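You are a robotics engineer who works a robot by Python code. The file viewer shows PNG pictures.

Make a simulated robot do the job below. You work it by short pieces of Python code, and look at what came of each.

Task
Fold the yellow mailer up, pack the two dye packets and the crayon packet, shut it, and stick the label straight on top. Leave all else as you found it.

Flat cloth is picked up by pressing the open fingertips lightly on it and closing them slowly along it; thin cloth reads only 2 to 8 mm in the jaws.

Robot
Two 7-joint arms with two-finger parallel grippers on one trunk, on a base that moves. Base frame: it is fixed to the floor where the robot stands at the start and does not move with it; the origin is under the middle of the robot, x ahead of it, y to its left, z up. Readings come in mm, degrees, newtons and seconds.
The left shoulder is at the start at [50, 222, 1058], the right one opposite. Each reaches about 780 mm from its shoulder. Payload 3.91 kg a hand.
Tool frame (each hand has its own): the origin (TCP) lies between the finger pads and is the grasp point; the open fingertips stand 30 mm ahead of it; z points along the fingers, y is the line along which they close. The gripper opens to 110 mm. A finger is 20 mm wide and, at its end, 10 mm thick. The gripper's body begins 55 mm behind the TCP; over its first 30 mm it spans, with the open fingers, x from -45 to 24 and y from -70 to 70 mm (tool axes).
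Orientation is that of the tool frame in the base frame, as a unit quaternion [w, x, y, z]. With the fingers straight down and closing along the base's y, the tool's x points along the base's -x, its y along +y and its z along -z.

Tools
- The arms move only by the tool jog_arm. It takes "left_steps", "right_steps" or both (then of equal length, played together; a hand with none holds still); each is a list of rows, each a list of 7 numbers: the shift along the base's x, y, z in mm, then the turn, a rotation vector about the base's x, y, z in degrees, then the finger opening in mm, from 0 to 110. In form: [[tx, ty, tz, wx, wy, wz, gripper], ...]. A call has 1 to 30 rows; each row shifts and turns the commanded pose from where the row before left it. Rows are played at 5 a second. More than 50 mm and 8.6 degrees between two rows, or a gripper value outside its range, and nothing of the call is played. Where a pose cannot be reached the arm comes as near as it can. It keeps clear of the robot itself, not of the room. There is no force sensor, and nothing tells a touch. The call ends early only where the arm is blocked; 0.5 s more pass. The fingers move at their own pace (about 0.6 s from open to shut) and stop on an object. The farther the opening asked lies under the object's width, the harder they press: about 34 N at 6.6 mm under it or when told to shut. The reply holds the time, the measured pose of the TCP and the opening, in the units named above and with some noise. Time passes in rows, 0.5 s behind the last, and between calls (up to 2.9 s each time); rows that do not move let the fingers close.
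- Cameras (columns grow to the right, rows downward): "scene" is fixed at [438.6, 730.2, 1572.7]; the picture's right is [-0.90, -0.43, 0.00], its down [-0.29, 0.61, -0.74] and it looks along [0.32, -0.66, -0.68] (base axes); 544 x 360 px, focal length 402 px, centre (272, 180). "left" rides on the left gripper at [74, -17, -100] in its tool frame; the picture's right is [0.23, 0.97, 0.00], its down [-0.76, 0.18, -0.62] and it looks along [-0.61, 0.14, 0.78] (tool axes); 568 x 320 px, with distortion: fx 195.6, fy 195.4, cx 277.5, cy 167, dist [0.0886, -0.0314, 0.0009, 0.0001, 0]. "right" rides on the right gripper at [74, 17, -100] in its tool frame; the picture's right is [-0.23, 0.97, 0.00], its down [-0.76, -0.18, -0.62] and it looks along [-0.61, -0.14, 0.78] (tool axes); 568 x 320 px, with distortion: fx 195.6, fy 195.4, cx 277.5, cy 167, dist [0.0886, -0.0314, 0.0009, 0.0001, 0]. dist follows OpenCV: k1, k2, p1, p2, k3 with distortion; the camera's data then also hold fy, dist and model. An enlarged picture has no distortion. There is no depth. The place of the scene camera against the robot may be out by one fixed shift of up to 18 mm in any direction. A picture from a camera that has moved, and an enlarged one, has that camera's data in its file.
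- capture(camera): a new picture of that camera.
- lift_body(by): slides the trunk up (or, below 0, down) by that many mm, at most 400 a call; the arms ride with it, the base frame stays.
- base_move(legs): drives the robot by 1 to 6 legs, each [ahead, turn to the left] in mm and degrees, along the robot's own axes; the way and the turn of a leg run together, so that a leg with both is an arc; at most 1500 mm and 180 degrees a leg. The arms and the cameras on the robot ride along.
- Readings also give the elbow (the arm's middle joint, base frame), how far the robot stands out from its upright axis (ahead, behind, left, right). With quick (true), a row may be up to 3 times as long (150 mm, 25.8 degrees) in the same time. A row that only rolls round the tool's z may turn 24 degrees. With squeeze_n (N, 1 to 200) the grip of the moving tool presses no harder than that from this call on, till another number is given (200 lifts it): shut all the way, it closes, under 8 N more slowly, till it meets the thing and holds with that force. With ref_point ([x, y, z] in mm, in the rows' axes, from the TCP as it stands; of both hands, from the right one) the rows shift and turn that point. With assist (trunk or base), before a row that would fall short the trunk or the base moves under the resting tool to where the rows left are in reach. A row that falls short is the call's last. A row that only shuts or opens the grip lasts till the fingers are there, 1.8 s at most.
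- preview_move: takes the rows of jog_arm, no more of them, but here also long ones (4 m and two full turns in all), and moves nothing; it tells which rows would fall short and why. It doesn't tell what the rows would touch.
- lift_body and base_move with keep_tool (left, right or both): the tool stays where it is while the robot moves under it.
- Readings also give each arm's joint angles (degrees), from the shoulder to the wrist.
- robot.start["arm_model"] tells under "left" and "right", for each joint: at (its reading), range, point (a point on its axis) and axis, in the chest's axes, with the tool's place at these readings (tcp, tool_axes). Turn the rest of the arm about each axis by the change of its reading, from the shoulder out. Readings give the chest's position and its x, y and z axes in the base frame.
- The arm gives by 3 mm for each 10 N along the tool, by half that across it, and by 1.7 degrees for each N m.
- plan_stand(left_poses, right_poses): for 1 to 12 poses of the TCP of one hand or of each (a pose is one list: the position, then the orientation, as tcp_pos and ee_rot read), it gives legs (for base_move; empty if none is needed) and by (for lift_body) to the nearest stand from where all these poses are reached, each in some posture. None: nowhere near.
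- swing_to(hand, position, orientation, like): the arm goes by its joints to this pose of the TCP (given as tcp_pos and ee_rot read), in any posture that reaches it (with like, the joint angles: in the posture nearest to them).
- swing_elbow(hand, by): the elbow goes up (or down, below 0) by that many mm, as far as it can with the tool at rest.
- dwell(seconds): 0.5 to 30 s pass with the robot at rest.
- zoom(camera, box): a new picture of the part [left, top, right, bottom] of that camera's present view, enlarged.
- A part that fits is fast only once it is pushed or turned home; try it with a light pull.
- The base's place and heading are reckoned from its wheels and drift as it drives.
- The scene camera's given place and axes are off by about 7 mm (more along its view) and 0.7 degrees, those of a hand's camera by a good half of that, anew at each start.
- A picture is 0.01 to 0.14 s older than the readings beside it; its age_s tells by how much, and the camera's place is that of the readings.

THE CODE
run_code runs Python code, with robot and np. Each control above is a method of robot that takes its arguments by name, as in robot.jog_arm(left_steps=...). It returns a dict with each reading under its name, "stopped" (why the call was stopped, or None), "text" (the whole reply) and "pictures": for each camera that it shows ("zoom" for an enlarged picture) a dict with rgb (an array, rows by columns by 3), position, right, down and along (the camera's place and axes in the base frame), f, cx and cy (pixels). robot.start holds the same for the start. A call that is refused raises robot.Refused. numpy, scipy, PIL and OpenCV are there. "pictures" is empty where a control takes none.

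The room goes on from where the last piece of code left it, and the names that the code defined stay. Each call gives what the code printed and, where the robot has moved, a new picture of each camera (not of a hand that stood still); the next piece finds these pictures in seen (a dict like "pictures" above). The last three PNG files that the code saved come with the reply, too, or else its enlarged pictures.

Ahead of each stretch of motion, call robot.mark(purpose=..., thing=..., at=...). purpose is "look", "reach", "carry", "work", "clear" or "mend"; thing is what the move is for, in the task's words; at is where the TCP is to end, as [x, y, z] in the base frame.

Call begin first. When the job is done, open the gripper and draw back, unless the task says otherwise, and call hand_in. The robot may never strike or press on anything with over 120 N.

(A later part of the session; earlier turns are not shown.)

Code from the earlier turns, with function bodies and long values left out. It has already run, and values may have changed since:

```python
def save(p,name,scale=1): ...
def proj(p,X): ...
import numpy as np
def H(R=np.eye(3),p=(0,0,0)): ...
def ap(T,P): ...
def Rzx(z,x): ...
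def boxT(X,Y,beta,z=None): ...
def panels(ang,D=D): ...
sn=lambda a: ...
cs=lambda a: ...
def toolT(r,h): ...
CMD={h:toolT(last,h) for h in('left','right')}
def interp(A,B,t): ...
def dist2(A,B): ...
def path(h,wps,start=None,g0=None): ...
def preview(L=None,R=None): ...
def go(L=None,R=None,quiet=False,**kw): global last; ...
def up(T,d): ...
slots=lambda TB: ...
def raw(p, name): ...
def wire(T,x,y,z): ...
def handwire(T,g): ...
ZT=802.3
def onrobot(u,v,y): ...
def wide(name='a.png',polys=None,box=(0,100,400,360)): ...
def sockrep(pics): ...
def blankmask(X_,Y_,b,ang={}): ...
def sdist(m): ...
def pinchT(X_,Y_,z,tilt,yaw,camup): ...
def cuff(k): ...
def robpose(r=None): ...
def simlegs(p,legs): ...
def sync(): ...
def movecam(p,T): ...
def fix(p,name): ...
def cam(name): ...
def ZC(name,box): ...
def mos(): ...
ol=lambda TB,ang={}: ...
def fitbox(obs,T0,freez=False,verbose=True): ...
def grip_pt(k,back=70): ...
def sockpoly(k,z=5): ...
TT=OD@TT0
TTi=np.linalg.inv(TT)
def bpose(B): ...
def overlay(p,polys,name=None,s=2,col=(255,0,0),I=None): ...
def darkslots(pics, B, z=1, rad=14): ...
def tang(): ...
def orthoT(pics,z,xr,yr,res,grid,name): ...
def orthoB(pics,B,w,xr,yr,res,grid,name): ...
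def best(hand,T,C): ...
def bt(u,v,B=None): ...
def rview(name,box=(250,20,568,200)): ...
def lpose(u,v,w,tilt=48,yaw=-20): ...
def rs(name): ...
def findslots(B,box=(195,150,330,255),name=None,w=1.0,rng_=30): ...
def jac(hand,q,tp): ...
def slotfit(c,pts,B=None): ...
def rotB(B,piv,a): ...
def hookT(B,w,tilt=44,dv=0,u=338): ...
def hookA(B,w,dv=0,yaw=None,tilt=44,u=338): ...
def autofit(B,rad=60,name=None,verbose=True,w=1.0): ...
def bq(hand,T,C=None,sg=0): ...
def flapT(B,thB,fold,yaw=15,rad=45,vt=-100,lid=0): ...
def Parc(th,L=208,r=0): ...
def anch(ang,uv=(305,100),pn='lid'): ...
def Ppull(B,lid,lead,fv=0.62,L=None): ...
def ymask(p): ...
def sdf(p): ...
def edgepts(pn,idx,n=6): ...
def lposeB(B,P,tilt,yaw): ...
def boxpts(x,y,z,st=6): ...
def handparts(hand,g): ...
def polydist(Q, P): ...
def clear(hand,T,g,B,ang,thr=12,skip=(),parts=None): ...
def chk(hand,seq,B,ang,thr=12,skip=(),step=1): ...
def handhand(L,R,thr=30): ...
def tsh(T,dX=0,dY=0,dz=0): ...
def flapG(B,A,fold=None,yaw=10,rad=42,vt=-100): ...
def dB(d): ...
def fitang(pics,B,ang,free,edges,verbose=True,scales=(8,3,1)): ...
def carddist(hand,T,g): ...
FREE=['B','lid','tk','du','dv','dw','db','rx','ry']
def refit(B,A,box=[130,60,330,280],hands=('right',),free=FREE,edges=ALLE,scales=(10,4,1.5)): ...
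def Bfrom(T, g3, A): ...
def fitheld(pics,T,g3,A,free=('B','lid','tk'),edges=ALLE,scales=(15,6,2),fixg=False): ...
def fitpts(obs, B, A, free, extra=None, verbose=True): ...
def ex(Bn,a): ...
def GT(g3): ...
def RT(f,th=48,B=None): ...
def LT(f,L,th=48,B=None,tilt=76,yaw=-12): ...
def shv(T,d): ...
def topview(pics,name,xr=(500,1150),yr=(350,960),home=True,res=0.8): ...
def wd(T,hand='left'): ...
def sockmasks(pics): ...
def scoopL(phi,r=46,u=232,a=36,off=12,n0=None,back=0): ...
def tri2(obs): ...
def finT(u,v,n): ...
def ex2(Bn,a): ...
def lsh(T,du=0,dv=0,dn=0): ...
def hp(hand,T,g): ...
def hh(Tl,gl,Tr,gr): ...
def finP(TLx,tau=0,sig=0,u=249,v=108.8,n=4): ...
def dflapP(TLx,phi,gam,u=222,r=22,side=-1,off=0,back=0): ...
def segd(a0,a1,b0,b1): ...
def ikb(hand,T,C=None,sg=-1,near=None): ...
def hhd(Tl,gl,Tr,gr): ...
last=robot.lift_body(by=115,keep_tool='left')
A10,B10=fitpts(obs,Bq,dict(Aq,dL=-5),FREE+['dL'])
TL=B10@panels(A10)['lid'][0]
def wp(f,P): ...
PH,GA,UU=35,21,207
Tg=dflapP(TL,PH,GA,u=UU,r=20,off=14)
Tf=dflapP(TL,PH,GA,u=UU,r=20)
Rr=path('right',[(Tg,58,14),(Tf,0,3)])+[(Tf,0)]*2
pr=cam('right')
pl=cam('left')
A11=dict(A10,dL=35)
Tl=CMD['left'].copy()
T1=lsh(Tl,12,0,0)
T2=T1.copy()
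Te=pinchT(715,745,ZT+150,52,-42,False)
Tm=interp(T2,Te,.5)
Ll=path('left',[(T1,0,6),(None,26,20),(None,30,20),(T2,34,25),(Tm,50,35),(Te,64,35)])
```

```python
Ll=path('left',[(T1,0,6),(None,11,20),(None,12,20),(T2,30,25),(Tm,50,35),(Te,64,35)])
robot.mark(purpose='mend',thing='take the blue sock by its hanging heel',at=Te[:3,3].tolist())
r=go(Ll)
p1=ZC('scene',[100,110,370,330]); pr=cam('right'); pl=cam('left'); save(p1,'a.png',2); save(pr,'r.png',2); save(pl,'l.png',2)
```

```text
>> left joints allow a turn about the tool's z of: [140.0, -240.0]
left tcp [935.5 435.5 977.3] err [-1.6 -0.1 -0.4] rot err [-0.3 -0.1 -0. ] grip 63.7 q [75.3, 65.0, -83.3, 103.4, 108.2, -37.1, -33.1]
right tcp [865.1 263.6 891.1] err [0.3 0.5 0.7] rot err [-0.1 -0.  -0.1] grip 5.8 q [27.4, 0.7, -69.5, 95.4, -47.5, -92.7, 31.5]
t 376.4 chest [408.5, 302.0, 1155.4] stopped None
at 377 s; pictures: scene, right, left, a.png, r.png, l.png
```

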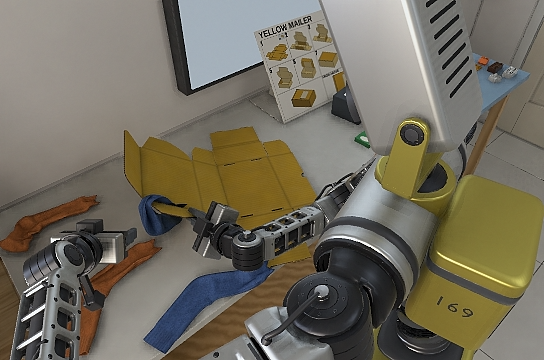

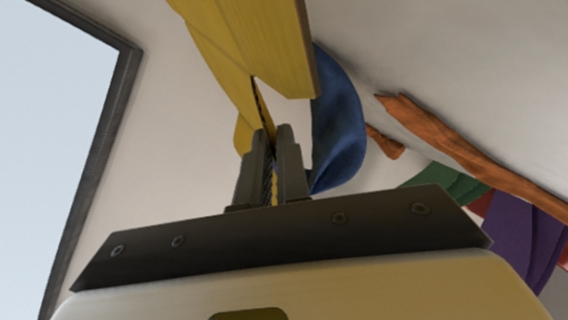

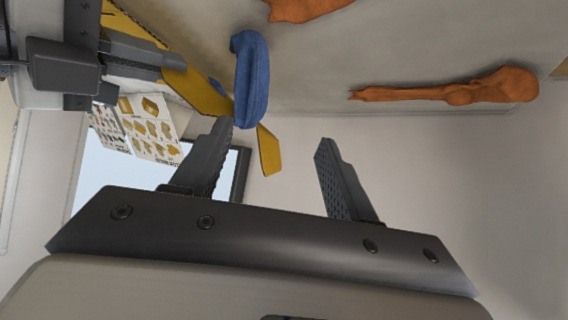

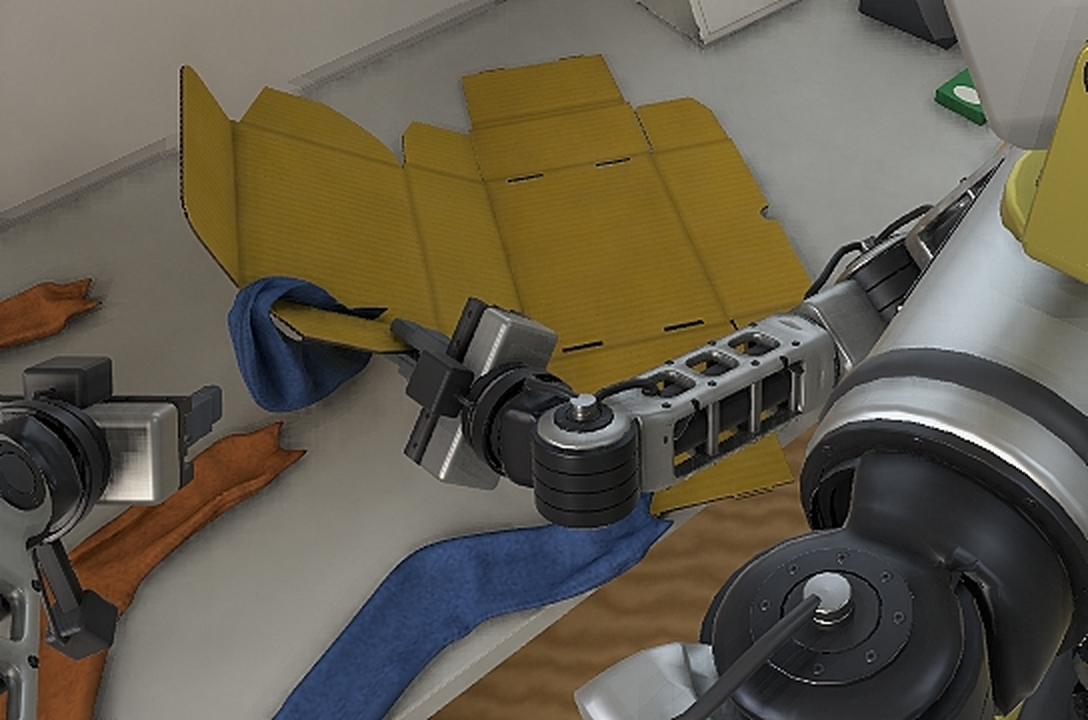

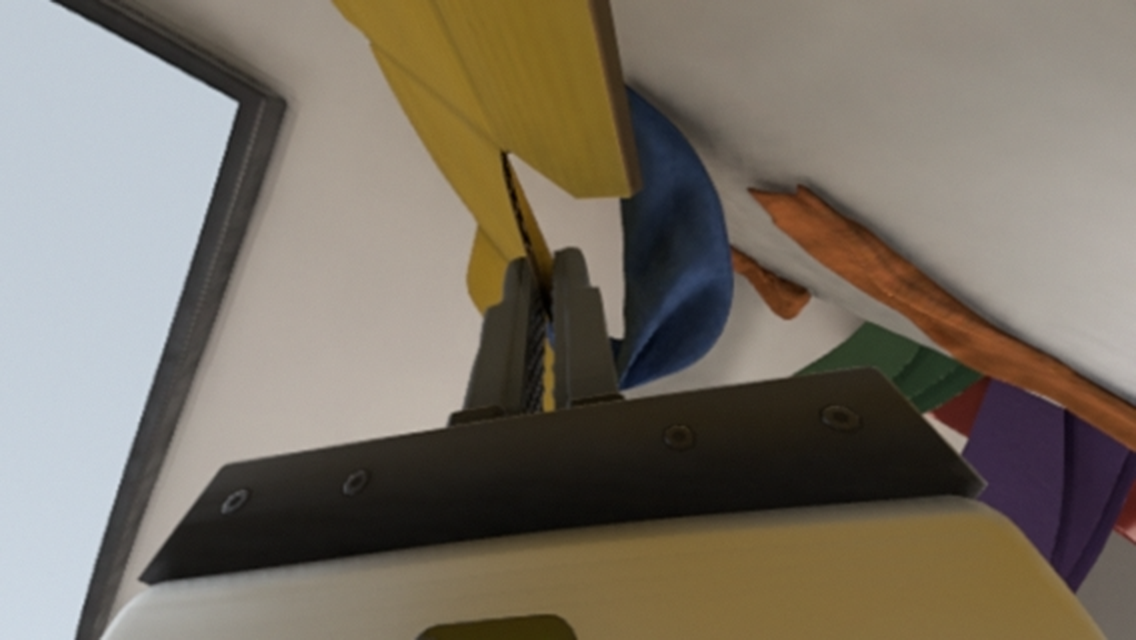

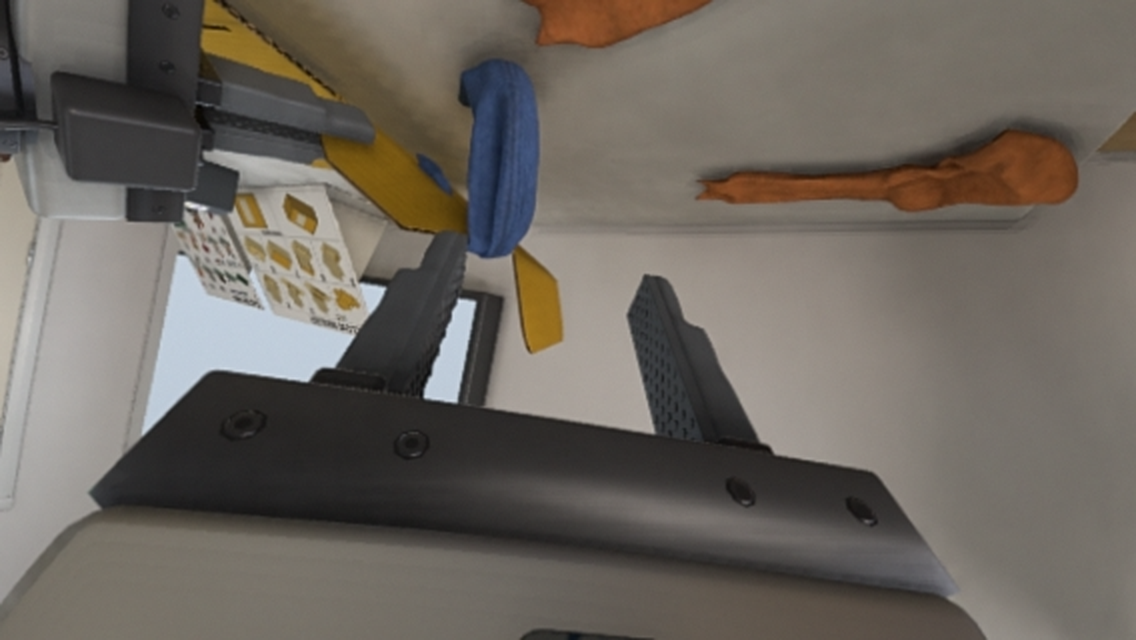

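```python
pz=ZC('left',[140,20,300,140]); save(pz,'b.png',2)
obs=[(p1,(583,346),'base',(40.4,111.5)),(p1,(684,326),'base',(-40.4,111.5)),(p1,(525,178),'base',(40.4,-111.5)),(p1,(612,161),'base',(-40.4,-111.5)),
 (p1,(298,342),'dL',(275.5,177)),(p1,(268,87),'dR',(275.5,-177)),(p1,(186,66),'tk',(371,-98)),(p1,(235,121),'tk',(305,-103.5)),(p1,(404,166),'lid',(155.5,-108.5)),(p1,(239,286),'tk',(305,103.5)),
 (p1,(462,75),'iR',(71,-280)),(p1,(602,54),'iR',(-71,-280)),(pr,(503,150),'lid',(155.5,108.5)),(pr,(575,197),'eBL',(149,163.5)),(pr,(634,196),'eBL',(137,187.5)),(pl,(403,228),'dL',(275.5,177)),(pl,(326,163),'dL',(221.5,177))]
A11,B11=fitpts(obs,B10,dict(A10,dL=30),FREE+['dL']); TL=B11@panels(A11)['lid'][0]
Gd=np.linalg.inv(B11@panels(A11)['dL'][0])@toolT(last,'right'); print(Gd.round(2),ap(Gd,(0,0,30)),bpose(B11),(TTi@B11)[:3,2].round(2))
overlay(pl,ol(B11,A11),'l.png'); overlay(p1,ol(B11,A11),'a.png')
```

```text
{'B': 31.6, 'lid': -0.1, 'tk': 40.2, 'du': 35.1, 'dv': -33.0, 'dw': 9.3, 'db': 11.8, 'rx': 1.5, 'ry': 1.4, 'dL': 22.6} res [ 2.  0.  1. -3.  2. -1.  2. -1.  8. -6. -5. -4. -1. -2. -3.  1.  1. -1.  5.  3. -0.  8. -1.  4. -8.  0.  3.  3.  1. -1.  2.  0.  3. -3.]
[[ -1.    0.1   0.2 189.5]
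 [ -0.2   0.1  -1.  156.8]
 [ -0.1  -1.   -0.1   0.8]
 [  0.    0.    0.    1. ]] [196.7 127.7  -0.6] [764.5 358.3  64.5 811.2] [ 0.1 -0.   1. ]
at 379 s; pictures: b.png, l.png, a.png
```

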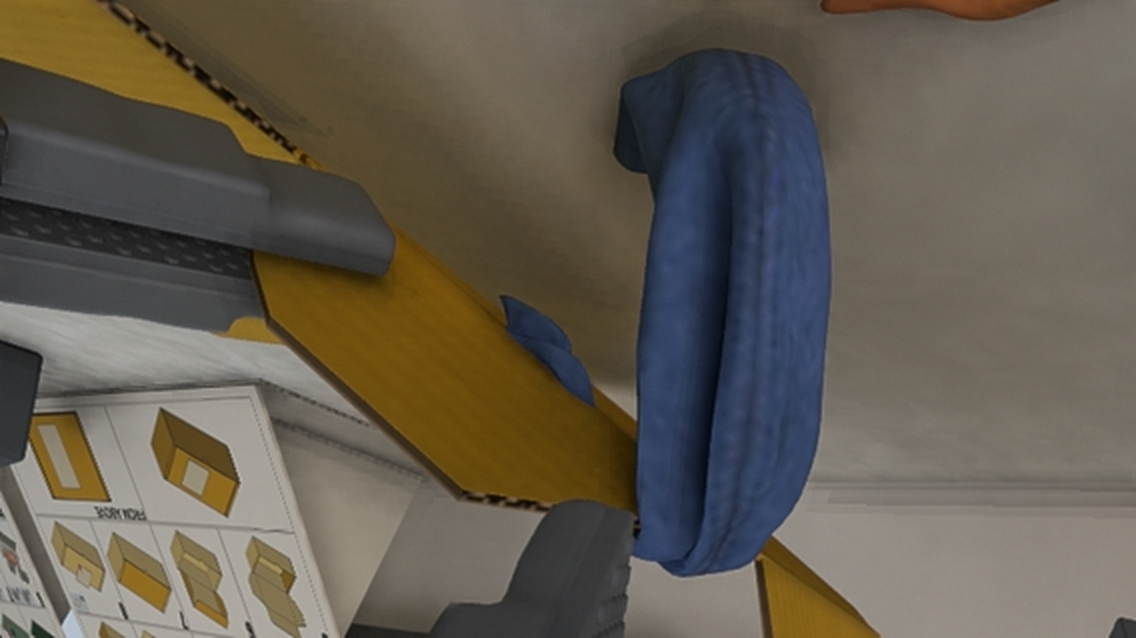

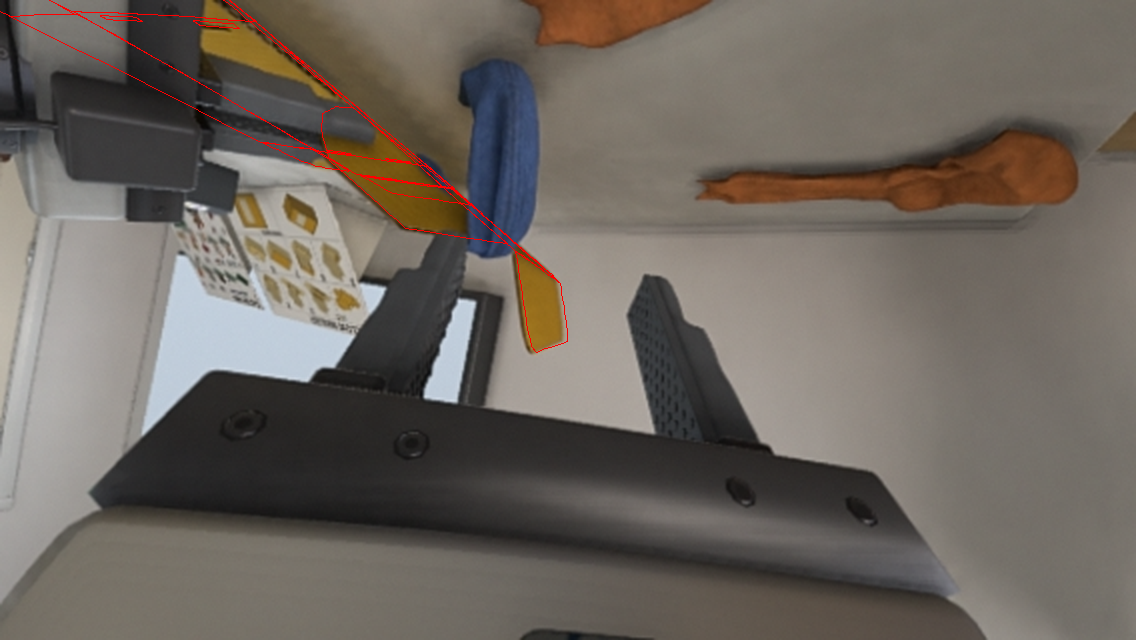

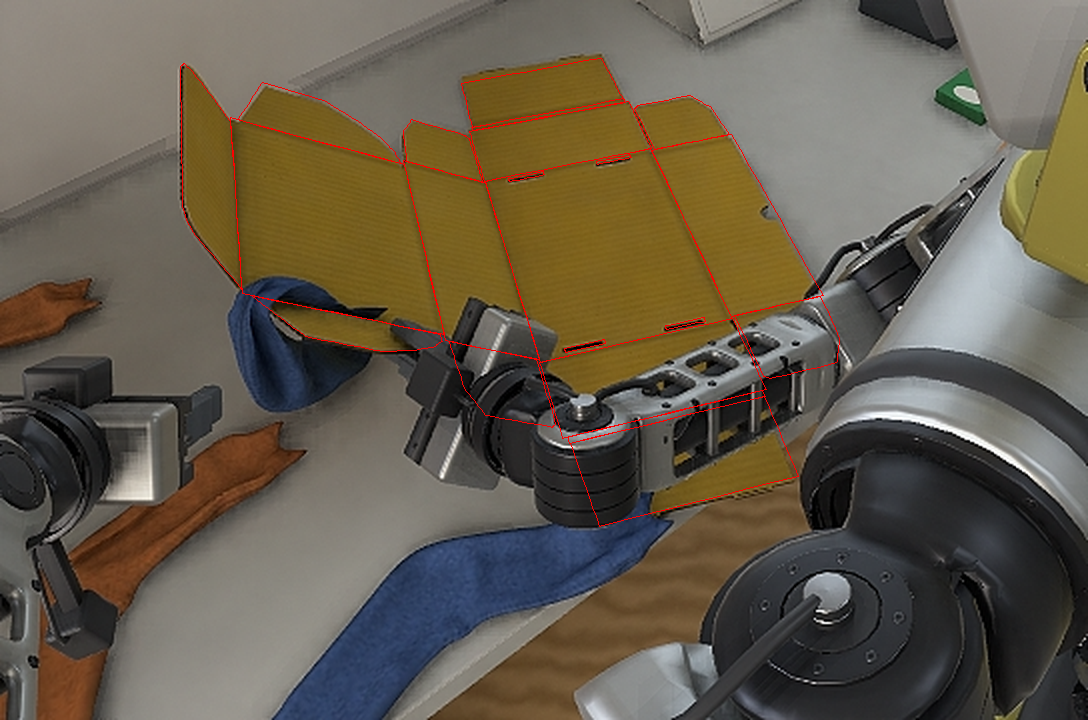

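```python
for a_,b_ in(((231,315),(510,225)),((238,352),(512,165)),((248,385),(515,110))):
    X,e_=tri2([(p1,a_),(pl,b_)]); print(ap(TTi,X).round(),ap(np.linalg.inv(B11),X).round(),e_,proj(pr,X)*2)
print(ap(np.linalg.inv(B11),ap(B11@panels(A11)['dL'][0],[(275.5,177,0),(299,108.5,0)])))
```

```text
[778. 659. 925.] [276. 123. 111.] 8.9 [628.1 379.6]
[768. 663. 894.] [276. 132.  80.] 13.3 [671.3 349.2]
[758. 667. 869.] [275. 142.  54.] 13.4 [715.9 322.1]
[[232.4 171.7 126.3]
 [266.2 108.5 116.1]]
at 379 s; pictures: none, as the robot has not moved
```

```python
Bh=boxT(*bpose(B11)[:3],ZT+1)
def bandT(u,v,w,tilt=62,yaw=-90):
    z=np.array([cs(yaw)*sn(tilt),sn(yaw)*sn(tilt),-cs(tilt)]); return Bh@H(Rzx(z,(0,0,-1)),np.array([u,v,w])-30*z)
cB=ap(np.linalg.inv(Bh)@B11,(276,118,62)); print(cB)
Tg=bandT(*cB); Tp=bandT(*(cB+np.array([0,66,35])))
Ll=path('left',[(Tp,56,30),(Tg,56,16)]); chk('left',Ll,B11,A11,12); handhand(Ll,None); preview(Ll)
r=go(Ll[:-5]); pl=cam('left'); overlay(pl,[ap(Tg,[(-10,s_*28,30),(10,s_*28,30),(10,s_*38,30),(-10,s_*38,30)]) for s_ in(1,-1)],'l.png'); Lrest=Ll[-5:]
```

```text
[276.9 114.6  72.1]
left 7 [('body', 'dL', 9)]
hand-hand min 8 at row 6
preview 8 rows: every row is in reach
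>> left joints allow a turn about the tool's z of: [300.0, -210.0]
left tcp [908.  382.  925.7] err [-1.5 -0.8  2.2] rot err [-0.2 -0.4 -0. ] grip 55.6 q [51.0, 60.4, -73.0, 116.7, 34.4, -24.4, 35.3]
right tcp [865.3 263.6 891.1] err [0.5 0.5 0.7] rot err [-0.1 -0.  -0.1] grip 5.8 q [27.4, 0.7, -69.5, 95.4, -47.5, -92.8, 31.5]
t 380.9 chest [408.6, 302.1, 1155.0] stopped None
at 381 s; pictures: scene, left, l.png
```

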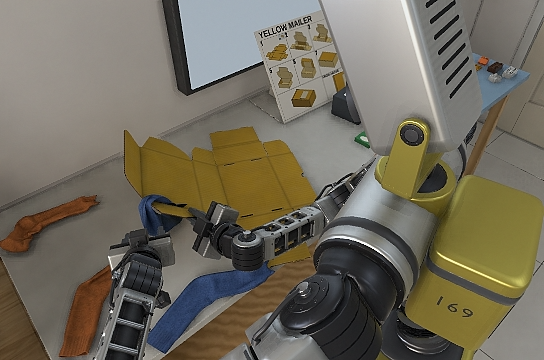

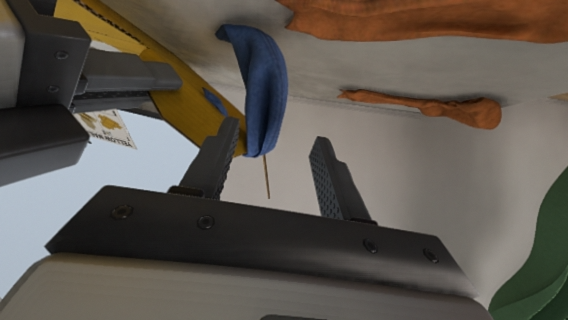

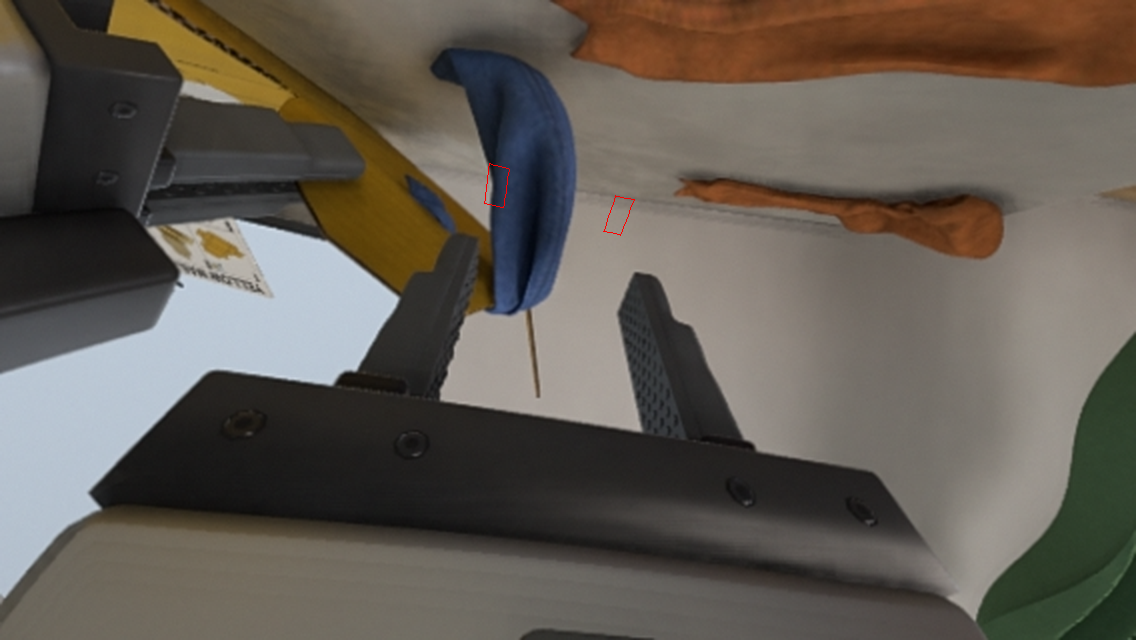

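```python
Tg=bandT(*(cB+np.array([-7,2,-3])),62,-104)
Ll=path('left',[(Tg,58,16,4)]); chk('left',Ll,B11,A11,8); handhand(Ll,None)
r=go(Ll+[(Tg,g_) for g_ in(35,12,0,0,0)],squeeze_n=200)
save(cam('left'),'l.png',2); save(cam('right'),'r.png',2)
```

```text
hand-hand min 14 at row 3
>> left joints allow a turn about the tool's z of: [320.0, -160.0]
left tcp [951.9 334.7 887. ] err [-0.7  0.3  1.5] rot err [-0.3 -0.3  0.1] grip 3.5 q [88.3, 42.7, -123.2, 94.1, 71.1, 6.8, 13.4]
right tcp [865.3 263.6 891.2] err [0.5 0.5 0.8] rot err [-0.2 -0.  -0.2] grip 6.8 q [27.4, 0.7, -69.5, 95.4, -47.6, -92.9, 31.4]
t 391.4 chest [408.5, 302.1, 1154.9] stopped None
at 391 s; pictures: scene, left, l.png, r.png
```

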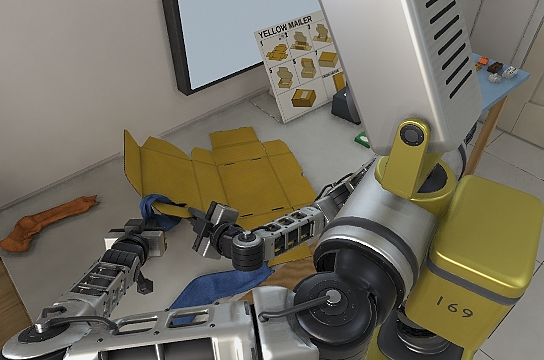

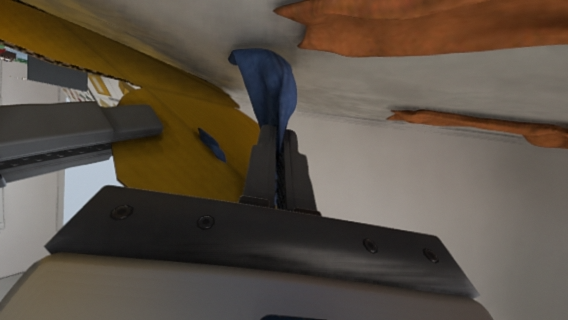

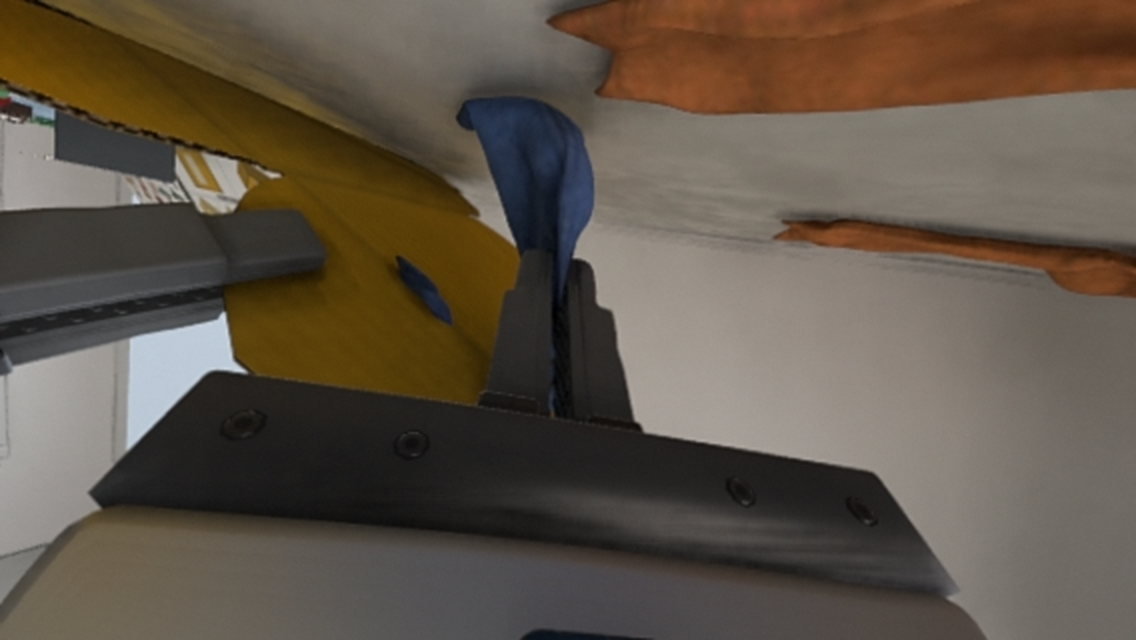

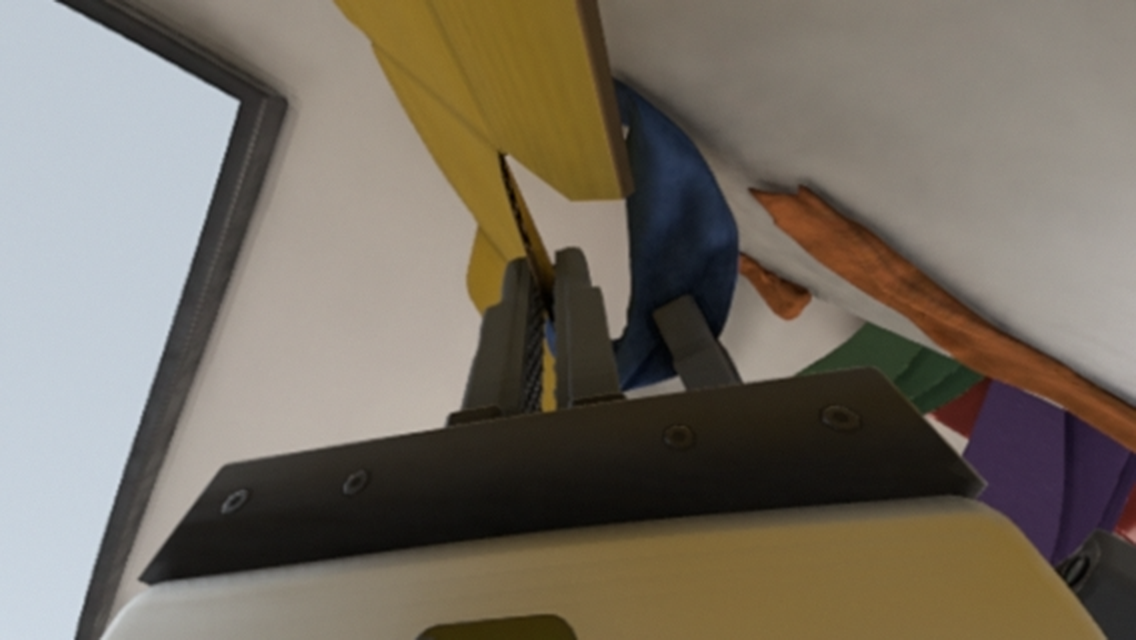

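```python
def lsock(TLx,Bx,P,tilt=56,yaw=-88):
    z=Bx[:3,:3]@np.array([cs(yaw)*sn(tilt),sn(yaw)*sn(tilt),-cs(tilt)]); return H(Rzx(z,(0,0,-1)),ap(TLx,P)-24*z)
print(ap(np.linalg.inv(TL)@CMD['left'],(0,0,24)))
keys=[(760,356,63,30,26,(315,160,-30)),(745,350,58,20,36,(335,160,-10)),(722,342,50,8,50,(348,150,12)),(705,335,45,1,68,(352,140,26))]
Lk=[];Rk=[]
for i,(cx,cy,be,lid,ph,P) in enumerate(keys):
    Bs=boxT(cx,cy,be,ZT+1.5); As={'B':lid,'tk':38,'dL':ph}; TLs=Bs@panels(As)['lid'][0]
    Tr_=interp(Bs@panels(As)['dL'][0]@Gd,dflapP(TLs,ph+6,13,u=197,r=18),(i+1)/4); Tl_=lsock(TLs,Bs,P,60-1.5*i,-98+3*i)
    Lk.append(Tl_);Rk.append(Tr_); print(bq('left',Tl_),bq('right',Tr_,sg=-1),round(hh(Tl_,3,Tr_,6)),clear('left',Tl_,3,Bs,As,10),clear('right',Tr_,6,Bs,As,10,skip=('dL',)))
def both(Lk,Rk,st=12,sd=5,gl=0,gr=0):
    L=[];R=[];a,b=CMD['left'],CMD['right']
    for Tl_,Tr_ in zip(Lk,Rk):
        n=max(1,*[int(np.ceil(max(d/st,an/sd))) for d,an in(dist2(a,Tl_),dist2(b,Tr_))])
        for k in range(1,n+1): L.append((interp(a,Tl_,k/n),gl)); R.append((interp(b,Tr_,k/n),gr))
        a,b=Tl_,Tr_
    return L,R
Ll,Rr=both(Lk,Rk); preview(Ll,Rr)
```

```text
[273.9 125.1 -48.8]
(38, [82, 54, -109, 100, 88, -6, -8]) (23, [25, 0, -68, 94, -48, -90, 29]) 51 [] []
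(25, [90, 46, -122, 89, -1, 8, 87]) (17, [86, -5, -123, 93, 34, -94, 79]) 60 [] []
(30, [83, 35, -116, 69, -7, 21, 90]) (25, [79, 2, -107, 85, 43, -89, 59]) 62 [] []
(33, [79, 27, -113, 56, -12, 26, 93]) (28, [92, 6, -117, 81, 73, -66, 53]) 60 [] []
preview 17 rows: every row is in reach
at 391 s; pictures: scene
```

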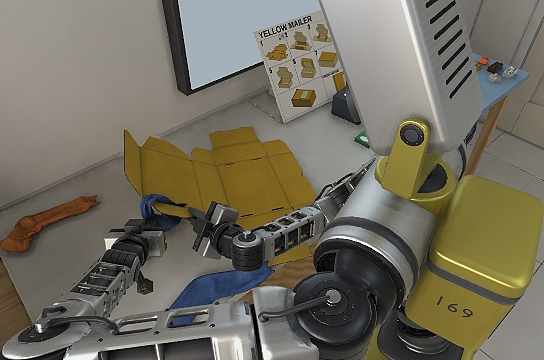

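```python
Lk=[]
for i,(cx,cy,be,lid,ph,P) in enumerate(keys):
    Bs=boxT(cx,cy,be,ZT+1.5); As={'B':lid,'tk':38,'dL':ph}; TLs=Bs@panels(As)['lid'][0]; Lk.append(lsock(TLs,Bs,np.array(P)+(0,0,2*i),63-i,-100+2*i))
print(clear('left',Lk[-1],3,Bs,As,15))
Ll,Rr=both(Lk,Rk); 
robot.mark(purpose='mend',thing='fold the dust flap up with the lid flat, sock led out of the notch',at=Rk[-1][:3,3].tolist())
r=go(Ll,Rr)
p1=ZC('scene',[80,130,350,340]); pr=cam('right'); pl=cam('left'); overlay(p1,ol(Bs,As),'a.png'); overlay(pr,ol(Bs,As),'r.png'); overlay(pl,ol(Bs,As),'l.png')
```

```text
[('cam', 'table', 11)]
>> left joints allow a turn about the tool's z of: [270.0, -110.0]
>> right joints allow a turn about the tool's z of: [70.0, -220.0]
left tcp [1041.7  327.3  850.9] err [-1.7 -1.4 -0.7] rot err [-0.4 -0.4  0.1] grip 3.5 q [85.5, 20.8, -136.9, 51.3, 33.3, 36.8, 62.9]
right tcp [907.7 231.1 853.4] err [-0.   1.6  3.2] rot err [-1.5 -0.7  0.4] grip 6.5 q [36.0, -8.7, -37.6, 81.6, -3.8, -103.5, 4.4]
t 395.3 chest [409.1, 301.4, 1153.9] stopped None
at 396 s; pictures: scene, right, left, a.png, r.png, l.png
```

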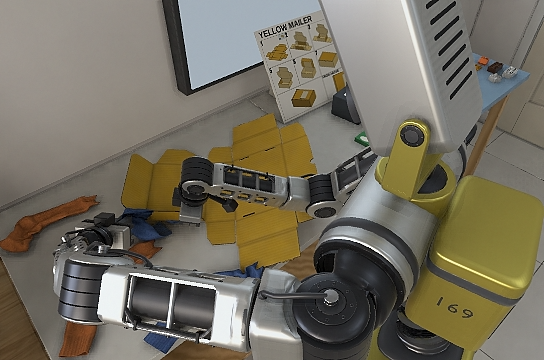

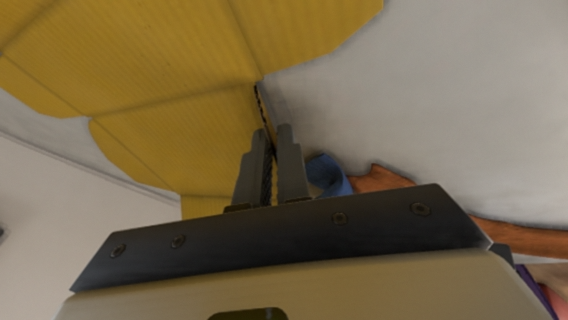

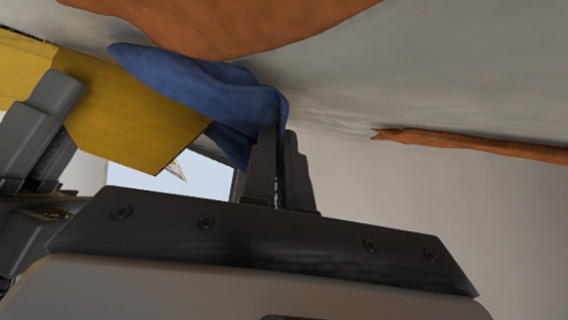

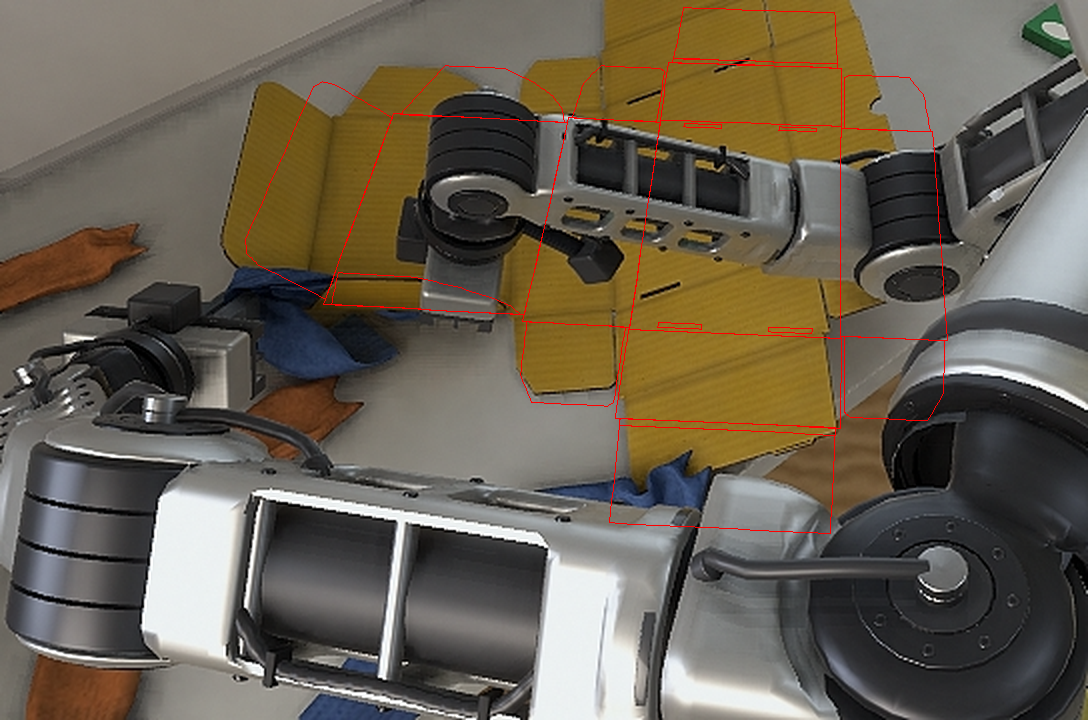

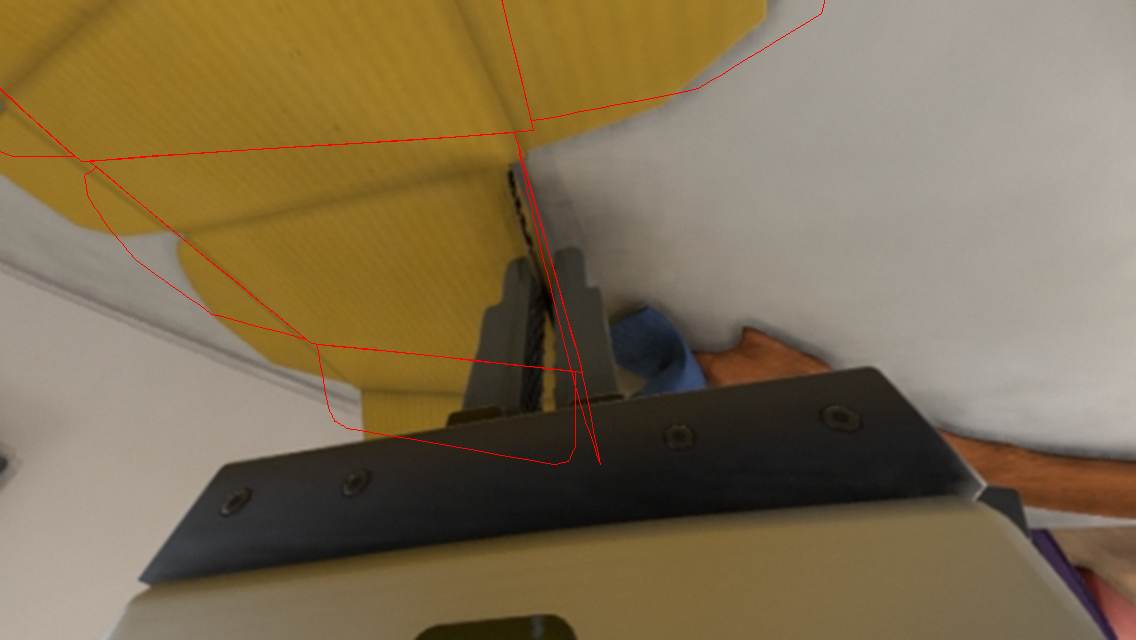

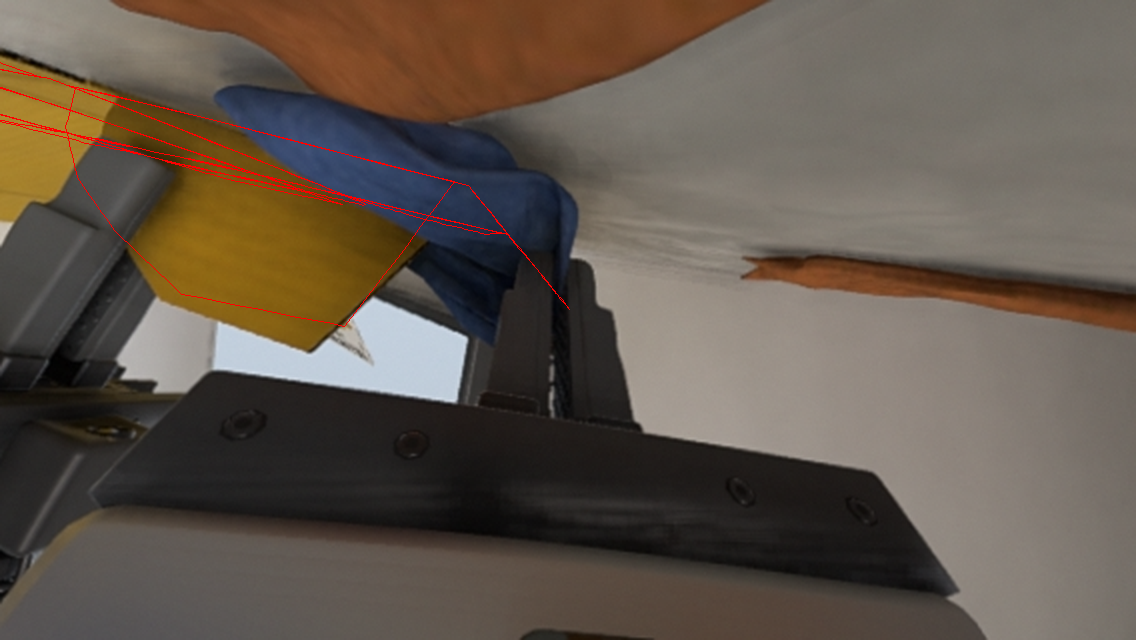

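```python
obs=[(p1,(661,290),'base',(40.4,111.5)),(p1,(645,97),'base',(40.4,-111.5)),(p1,(732,65),'base',(-40.4,-111.5)),(p1,(262,84),'tk',(371,-98)),(p1,(332,117),'tk',(305,-103.5)),(p1,(379,67),'dR',(275.5,-177)),(p1,(537,60),'eBR',(137,-187.5)),(p1,(536,393),'eBL',(137,187.5)),(p1,(836,431),'iL',(-71,280)),
(pr,(513,163),'lid',(157,108.5)),(pr,(180,236),'lid',(157,-108.5)),(pr,(361,388),'tk',(305,-103.5)),(pr,(766,17),'eBL',(137,187.5)),(pl,(311,351),'dL',(275.5,177)),(pl,(159,299),'dL',(224,177))]
A12,B12=fitpts(obs,boxT(760,340,62),dict(As,dL=55,lid=0),FREE+['dL']); TL=B12@panels(A12)['lid'][0]
Gd=np.linalg.inv(B12@panels(A12)['dL'][0])@toolT(last,'right'); print(Gd.round(2),ap(Gd,(0,0,30)),bpose(B12),(TTi@B12)[:3,2].round(2))
print('left pinch',ap(np.linalg.inv(TL)@CMD['left'],(0,0,24)),'crease z',ap(TTi@TL,[(160,108,0),(299,108,0),(299,-108,0)]))
overlay(pl,ol(B12,A12),'l.png'); overlay(p1,ol(B12,A12),'a.png'); save(ZC('scene',[110,180,200,250]),'b.png',2)
```

```text
{'B': 22.8, 'lid': 6.3, 'tk': 35.4, 'du': -4.0, 'dv': 8.3, 'dw': 26.7, 'db': -8.0, 'rx': 1.3, 'ry': 21.8, 'dL': 61.2} res [-0.  0.  0.  0.  0. -1.  0.  0.  3.  1. -0. -3.  1.  1. -1. -0.  1. -0. -2.  5.  2.  1. -1.  1.  1. -1. -2. -1.  2. -1.]
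[[ -1.    0.1   0.1 187.5]
 [ -0.1   0.2  -1.  158.8]
 [ -0.1  -1.   -0.2   8.2]
 [  0.    0.    0.    1. ]] [189.8 129.4   3.1] [750.8 340.4  53.9 830.3] [0.2 0.3 0.9]
left pinch [346.5 117.2  13.8] crease z [[ 754.3  528.8  803.3]
 [ 835.3  640.3  820.9]
 [1010.1  513.3  821.8]]
at 399 s; pictures: l.png, a.png, b.png
```

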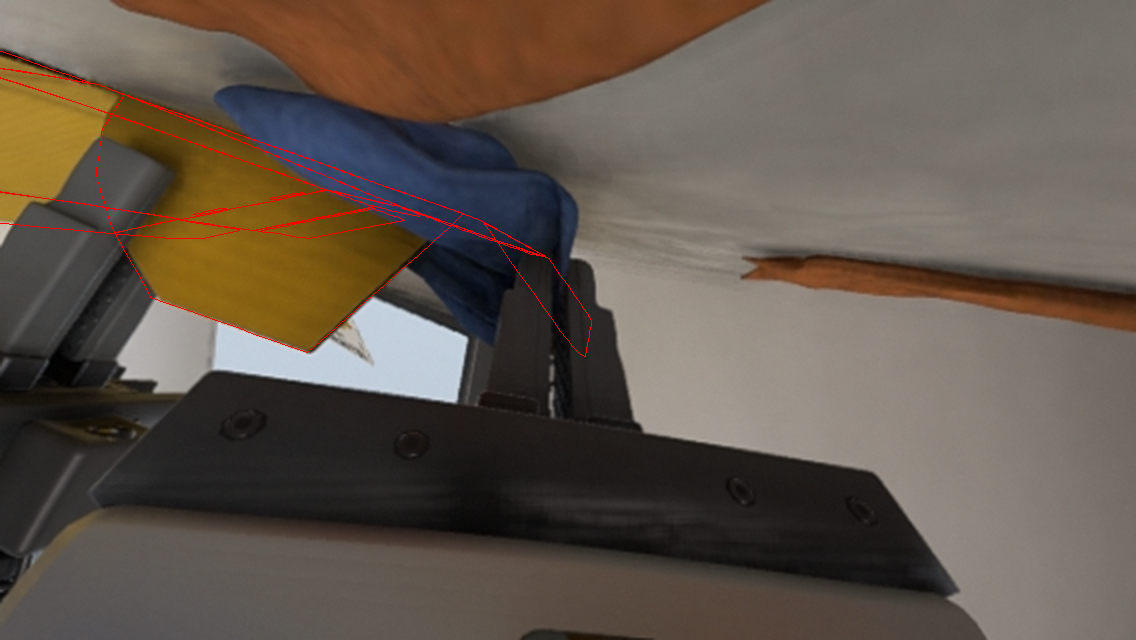

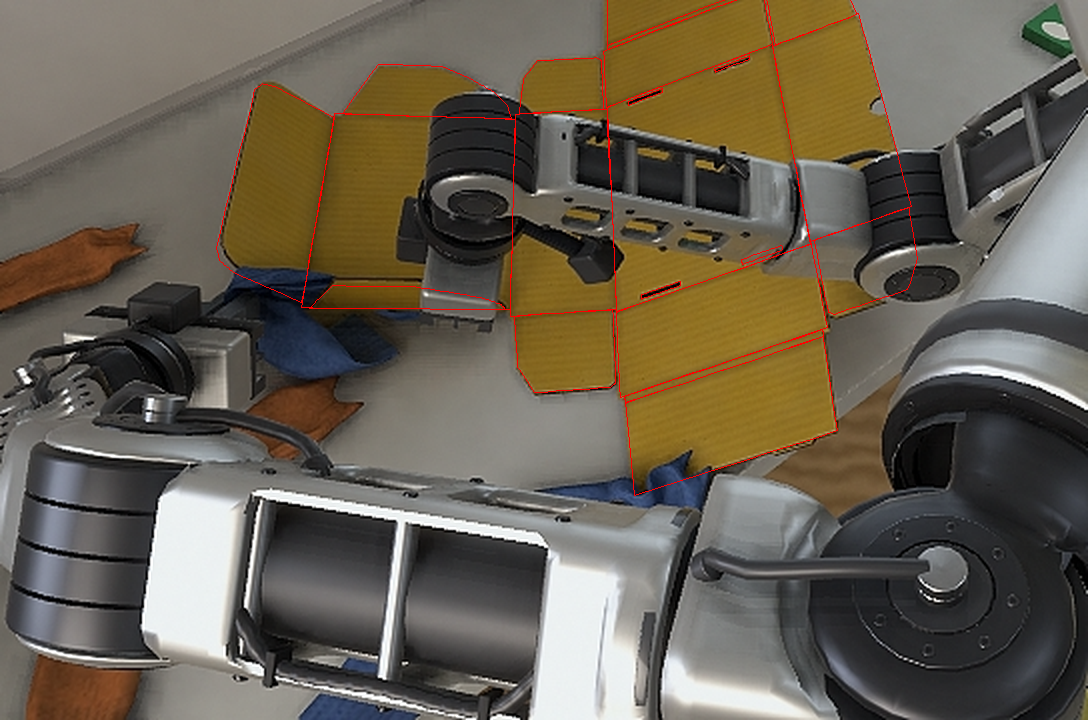

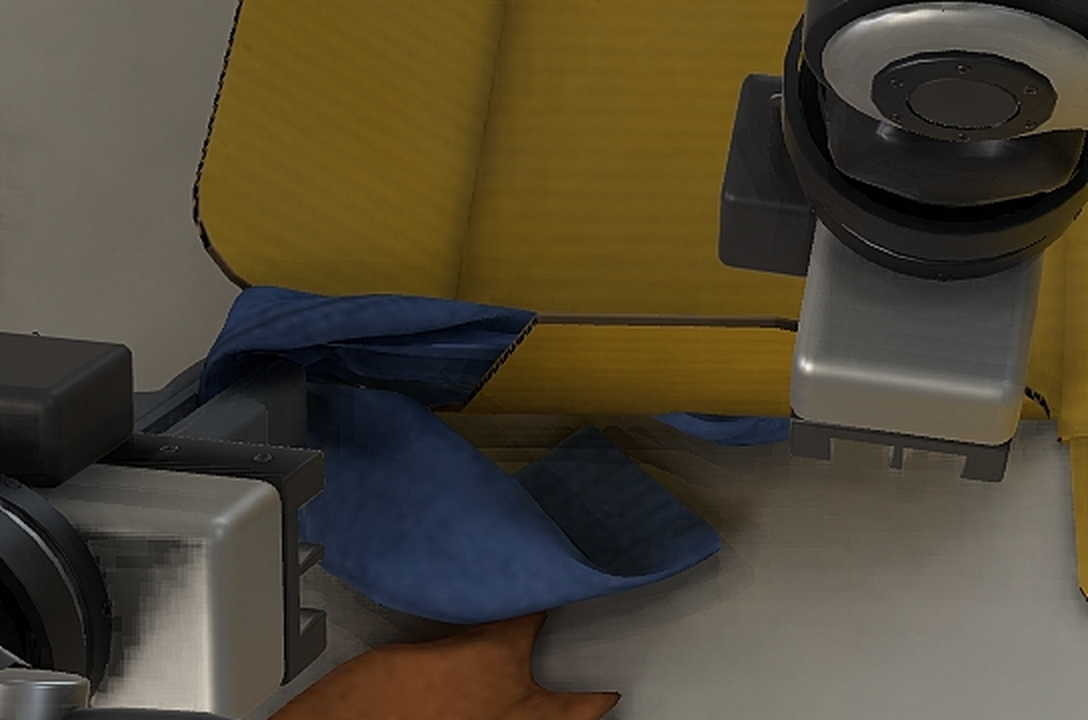

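```python
Bh=boxT(*bpose(B12)[:3],ZT+1); Uh,Vh=Bh[:3,0],Bh[:3,1]; Wh=np.array([0,0,1.])
Tl=CMD['left'].copy(); Tr0=CMD['right'].copy()
def lp(d,dv=None): return shv(Tl,Uh*d+Vh*(10+0.15*d if dv is None else dv)+Wh*3)
robot.mark(purpose='mend',thing='draw the blue sock out along the folded crease',at=lp(110)[:3,3].tolist())
Rr=path('right',[(shv(Tr0,Tr0[:3,2]*8),0,2)])
Ll=path('left',[(lp(20),0,7),(lp(42),0,3.5)]); preview(Ll,Rr)
r=go(Ll,Rr)
save(ZC('scene',[105,180,195,250]),'b.png',2); save(cam('left'),'l.png',2)
```

```text
preview 11 rows: every row is in reach
>> left joints allow a turn about the tool's z of: [260.0, -100.0]
>> right joints allow a turn about the tool's z of: [70.0, -220.0]
left tcp [1062.5  358.1  853.3] err [-8.1 -6.5 -1.3] rot err [-0.2  0.1 -1. ] grip 4.5 q [78.5, 20.8, -125.0, 35.8, 13.8, 47.0, 74.3]
right tcp [910.8 230.6 854. ] err [ 0.5  2.3 11.3] rot err [-1.3 -1.1  0.5] grip 6.5 q [36.1, -8.8, -37.6, 80.8, -3.8, -102.6, 4.4]
t 401.6 chest [408.1, 301.2, 1154.7] stopped None
at 402 s; pictures: scene, left, b.png, l.png
```

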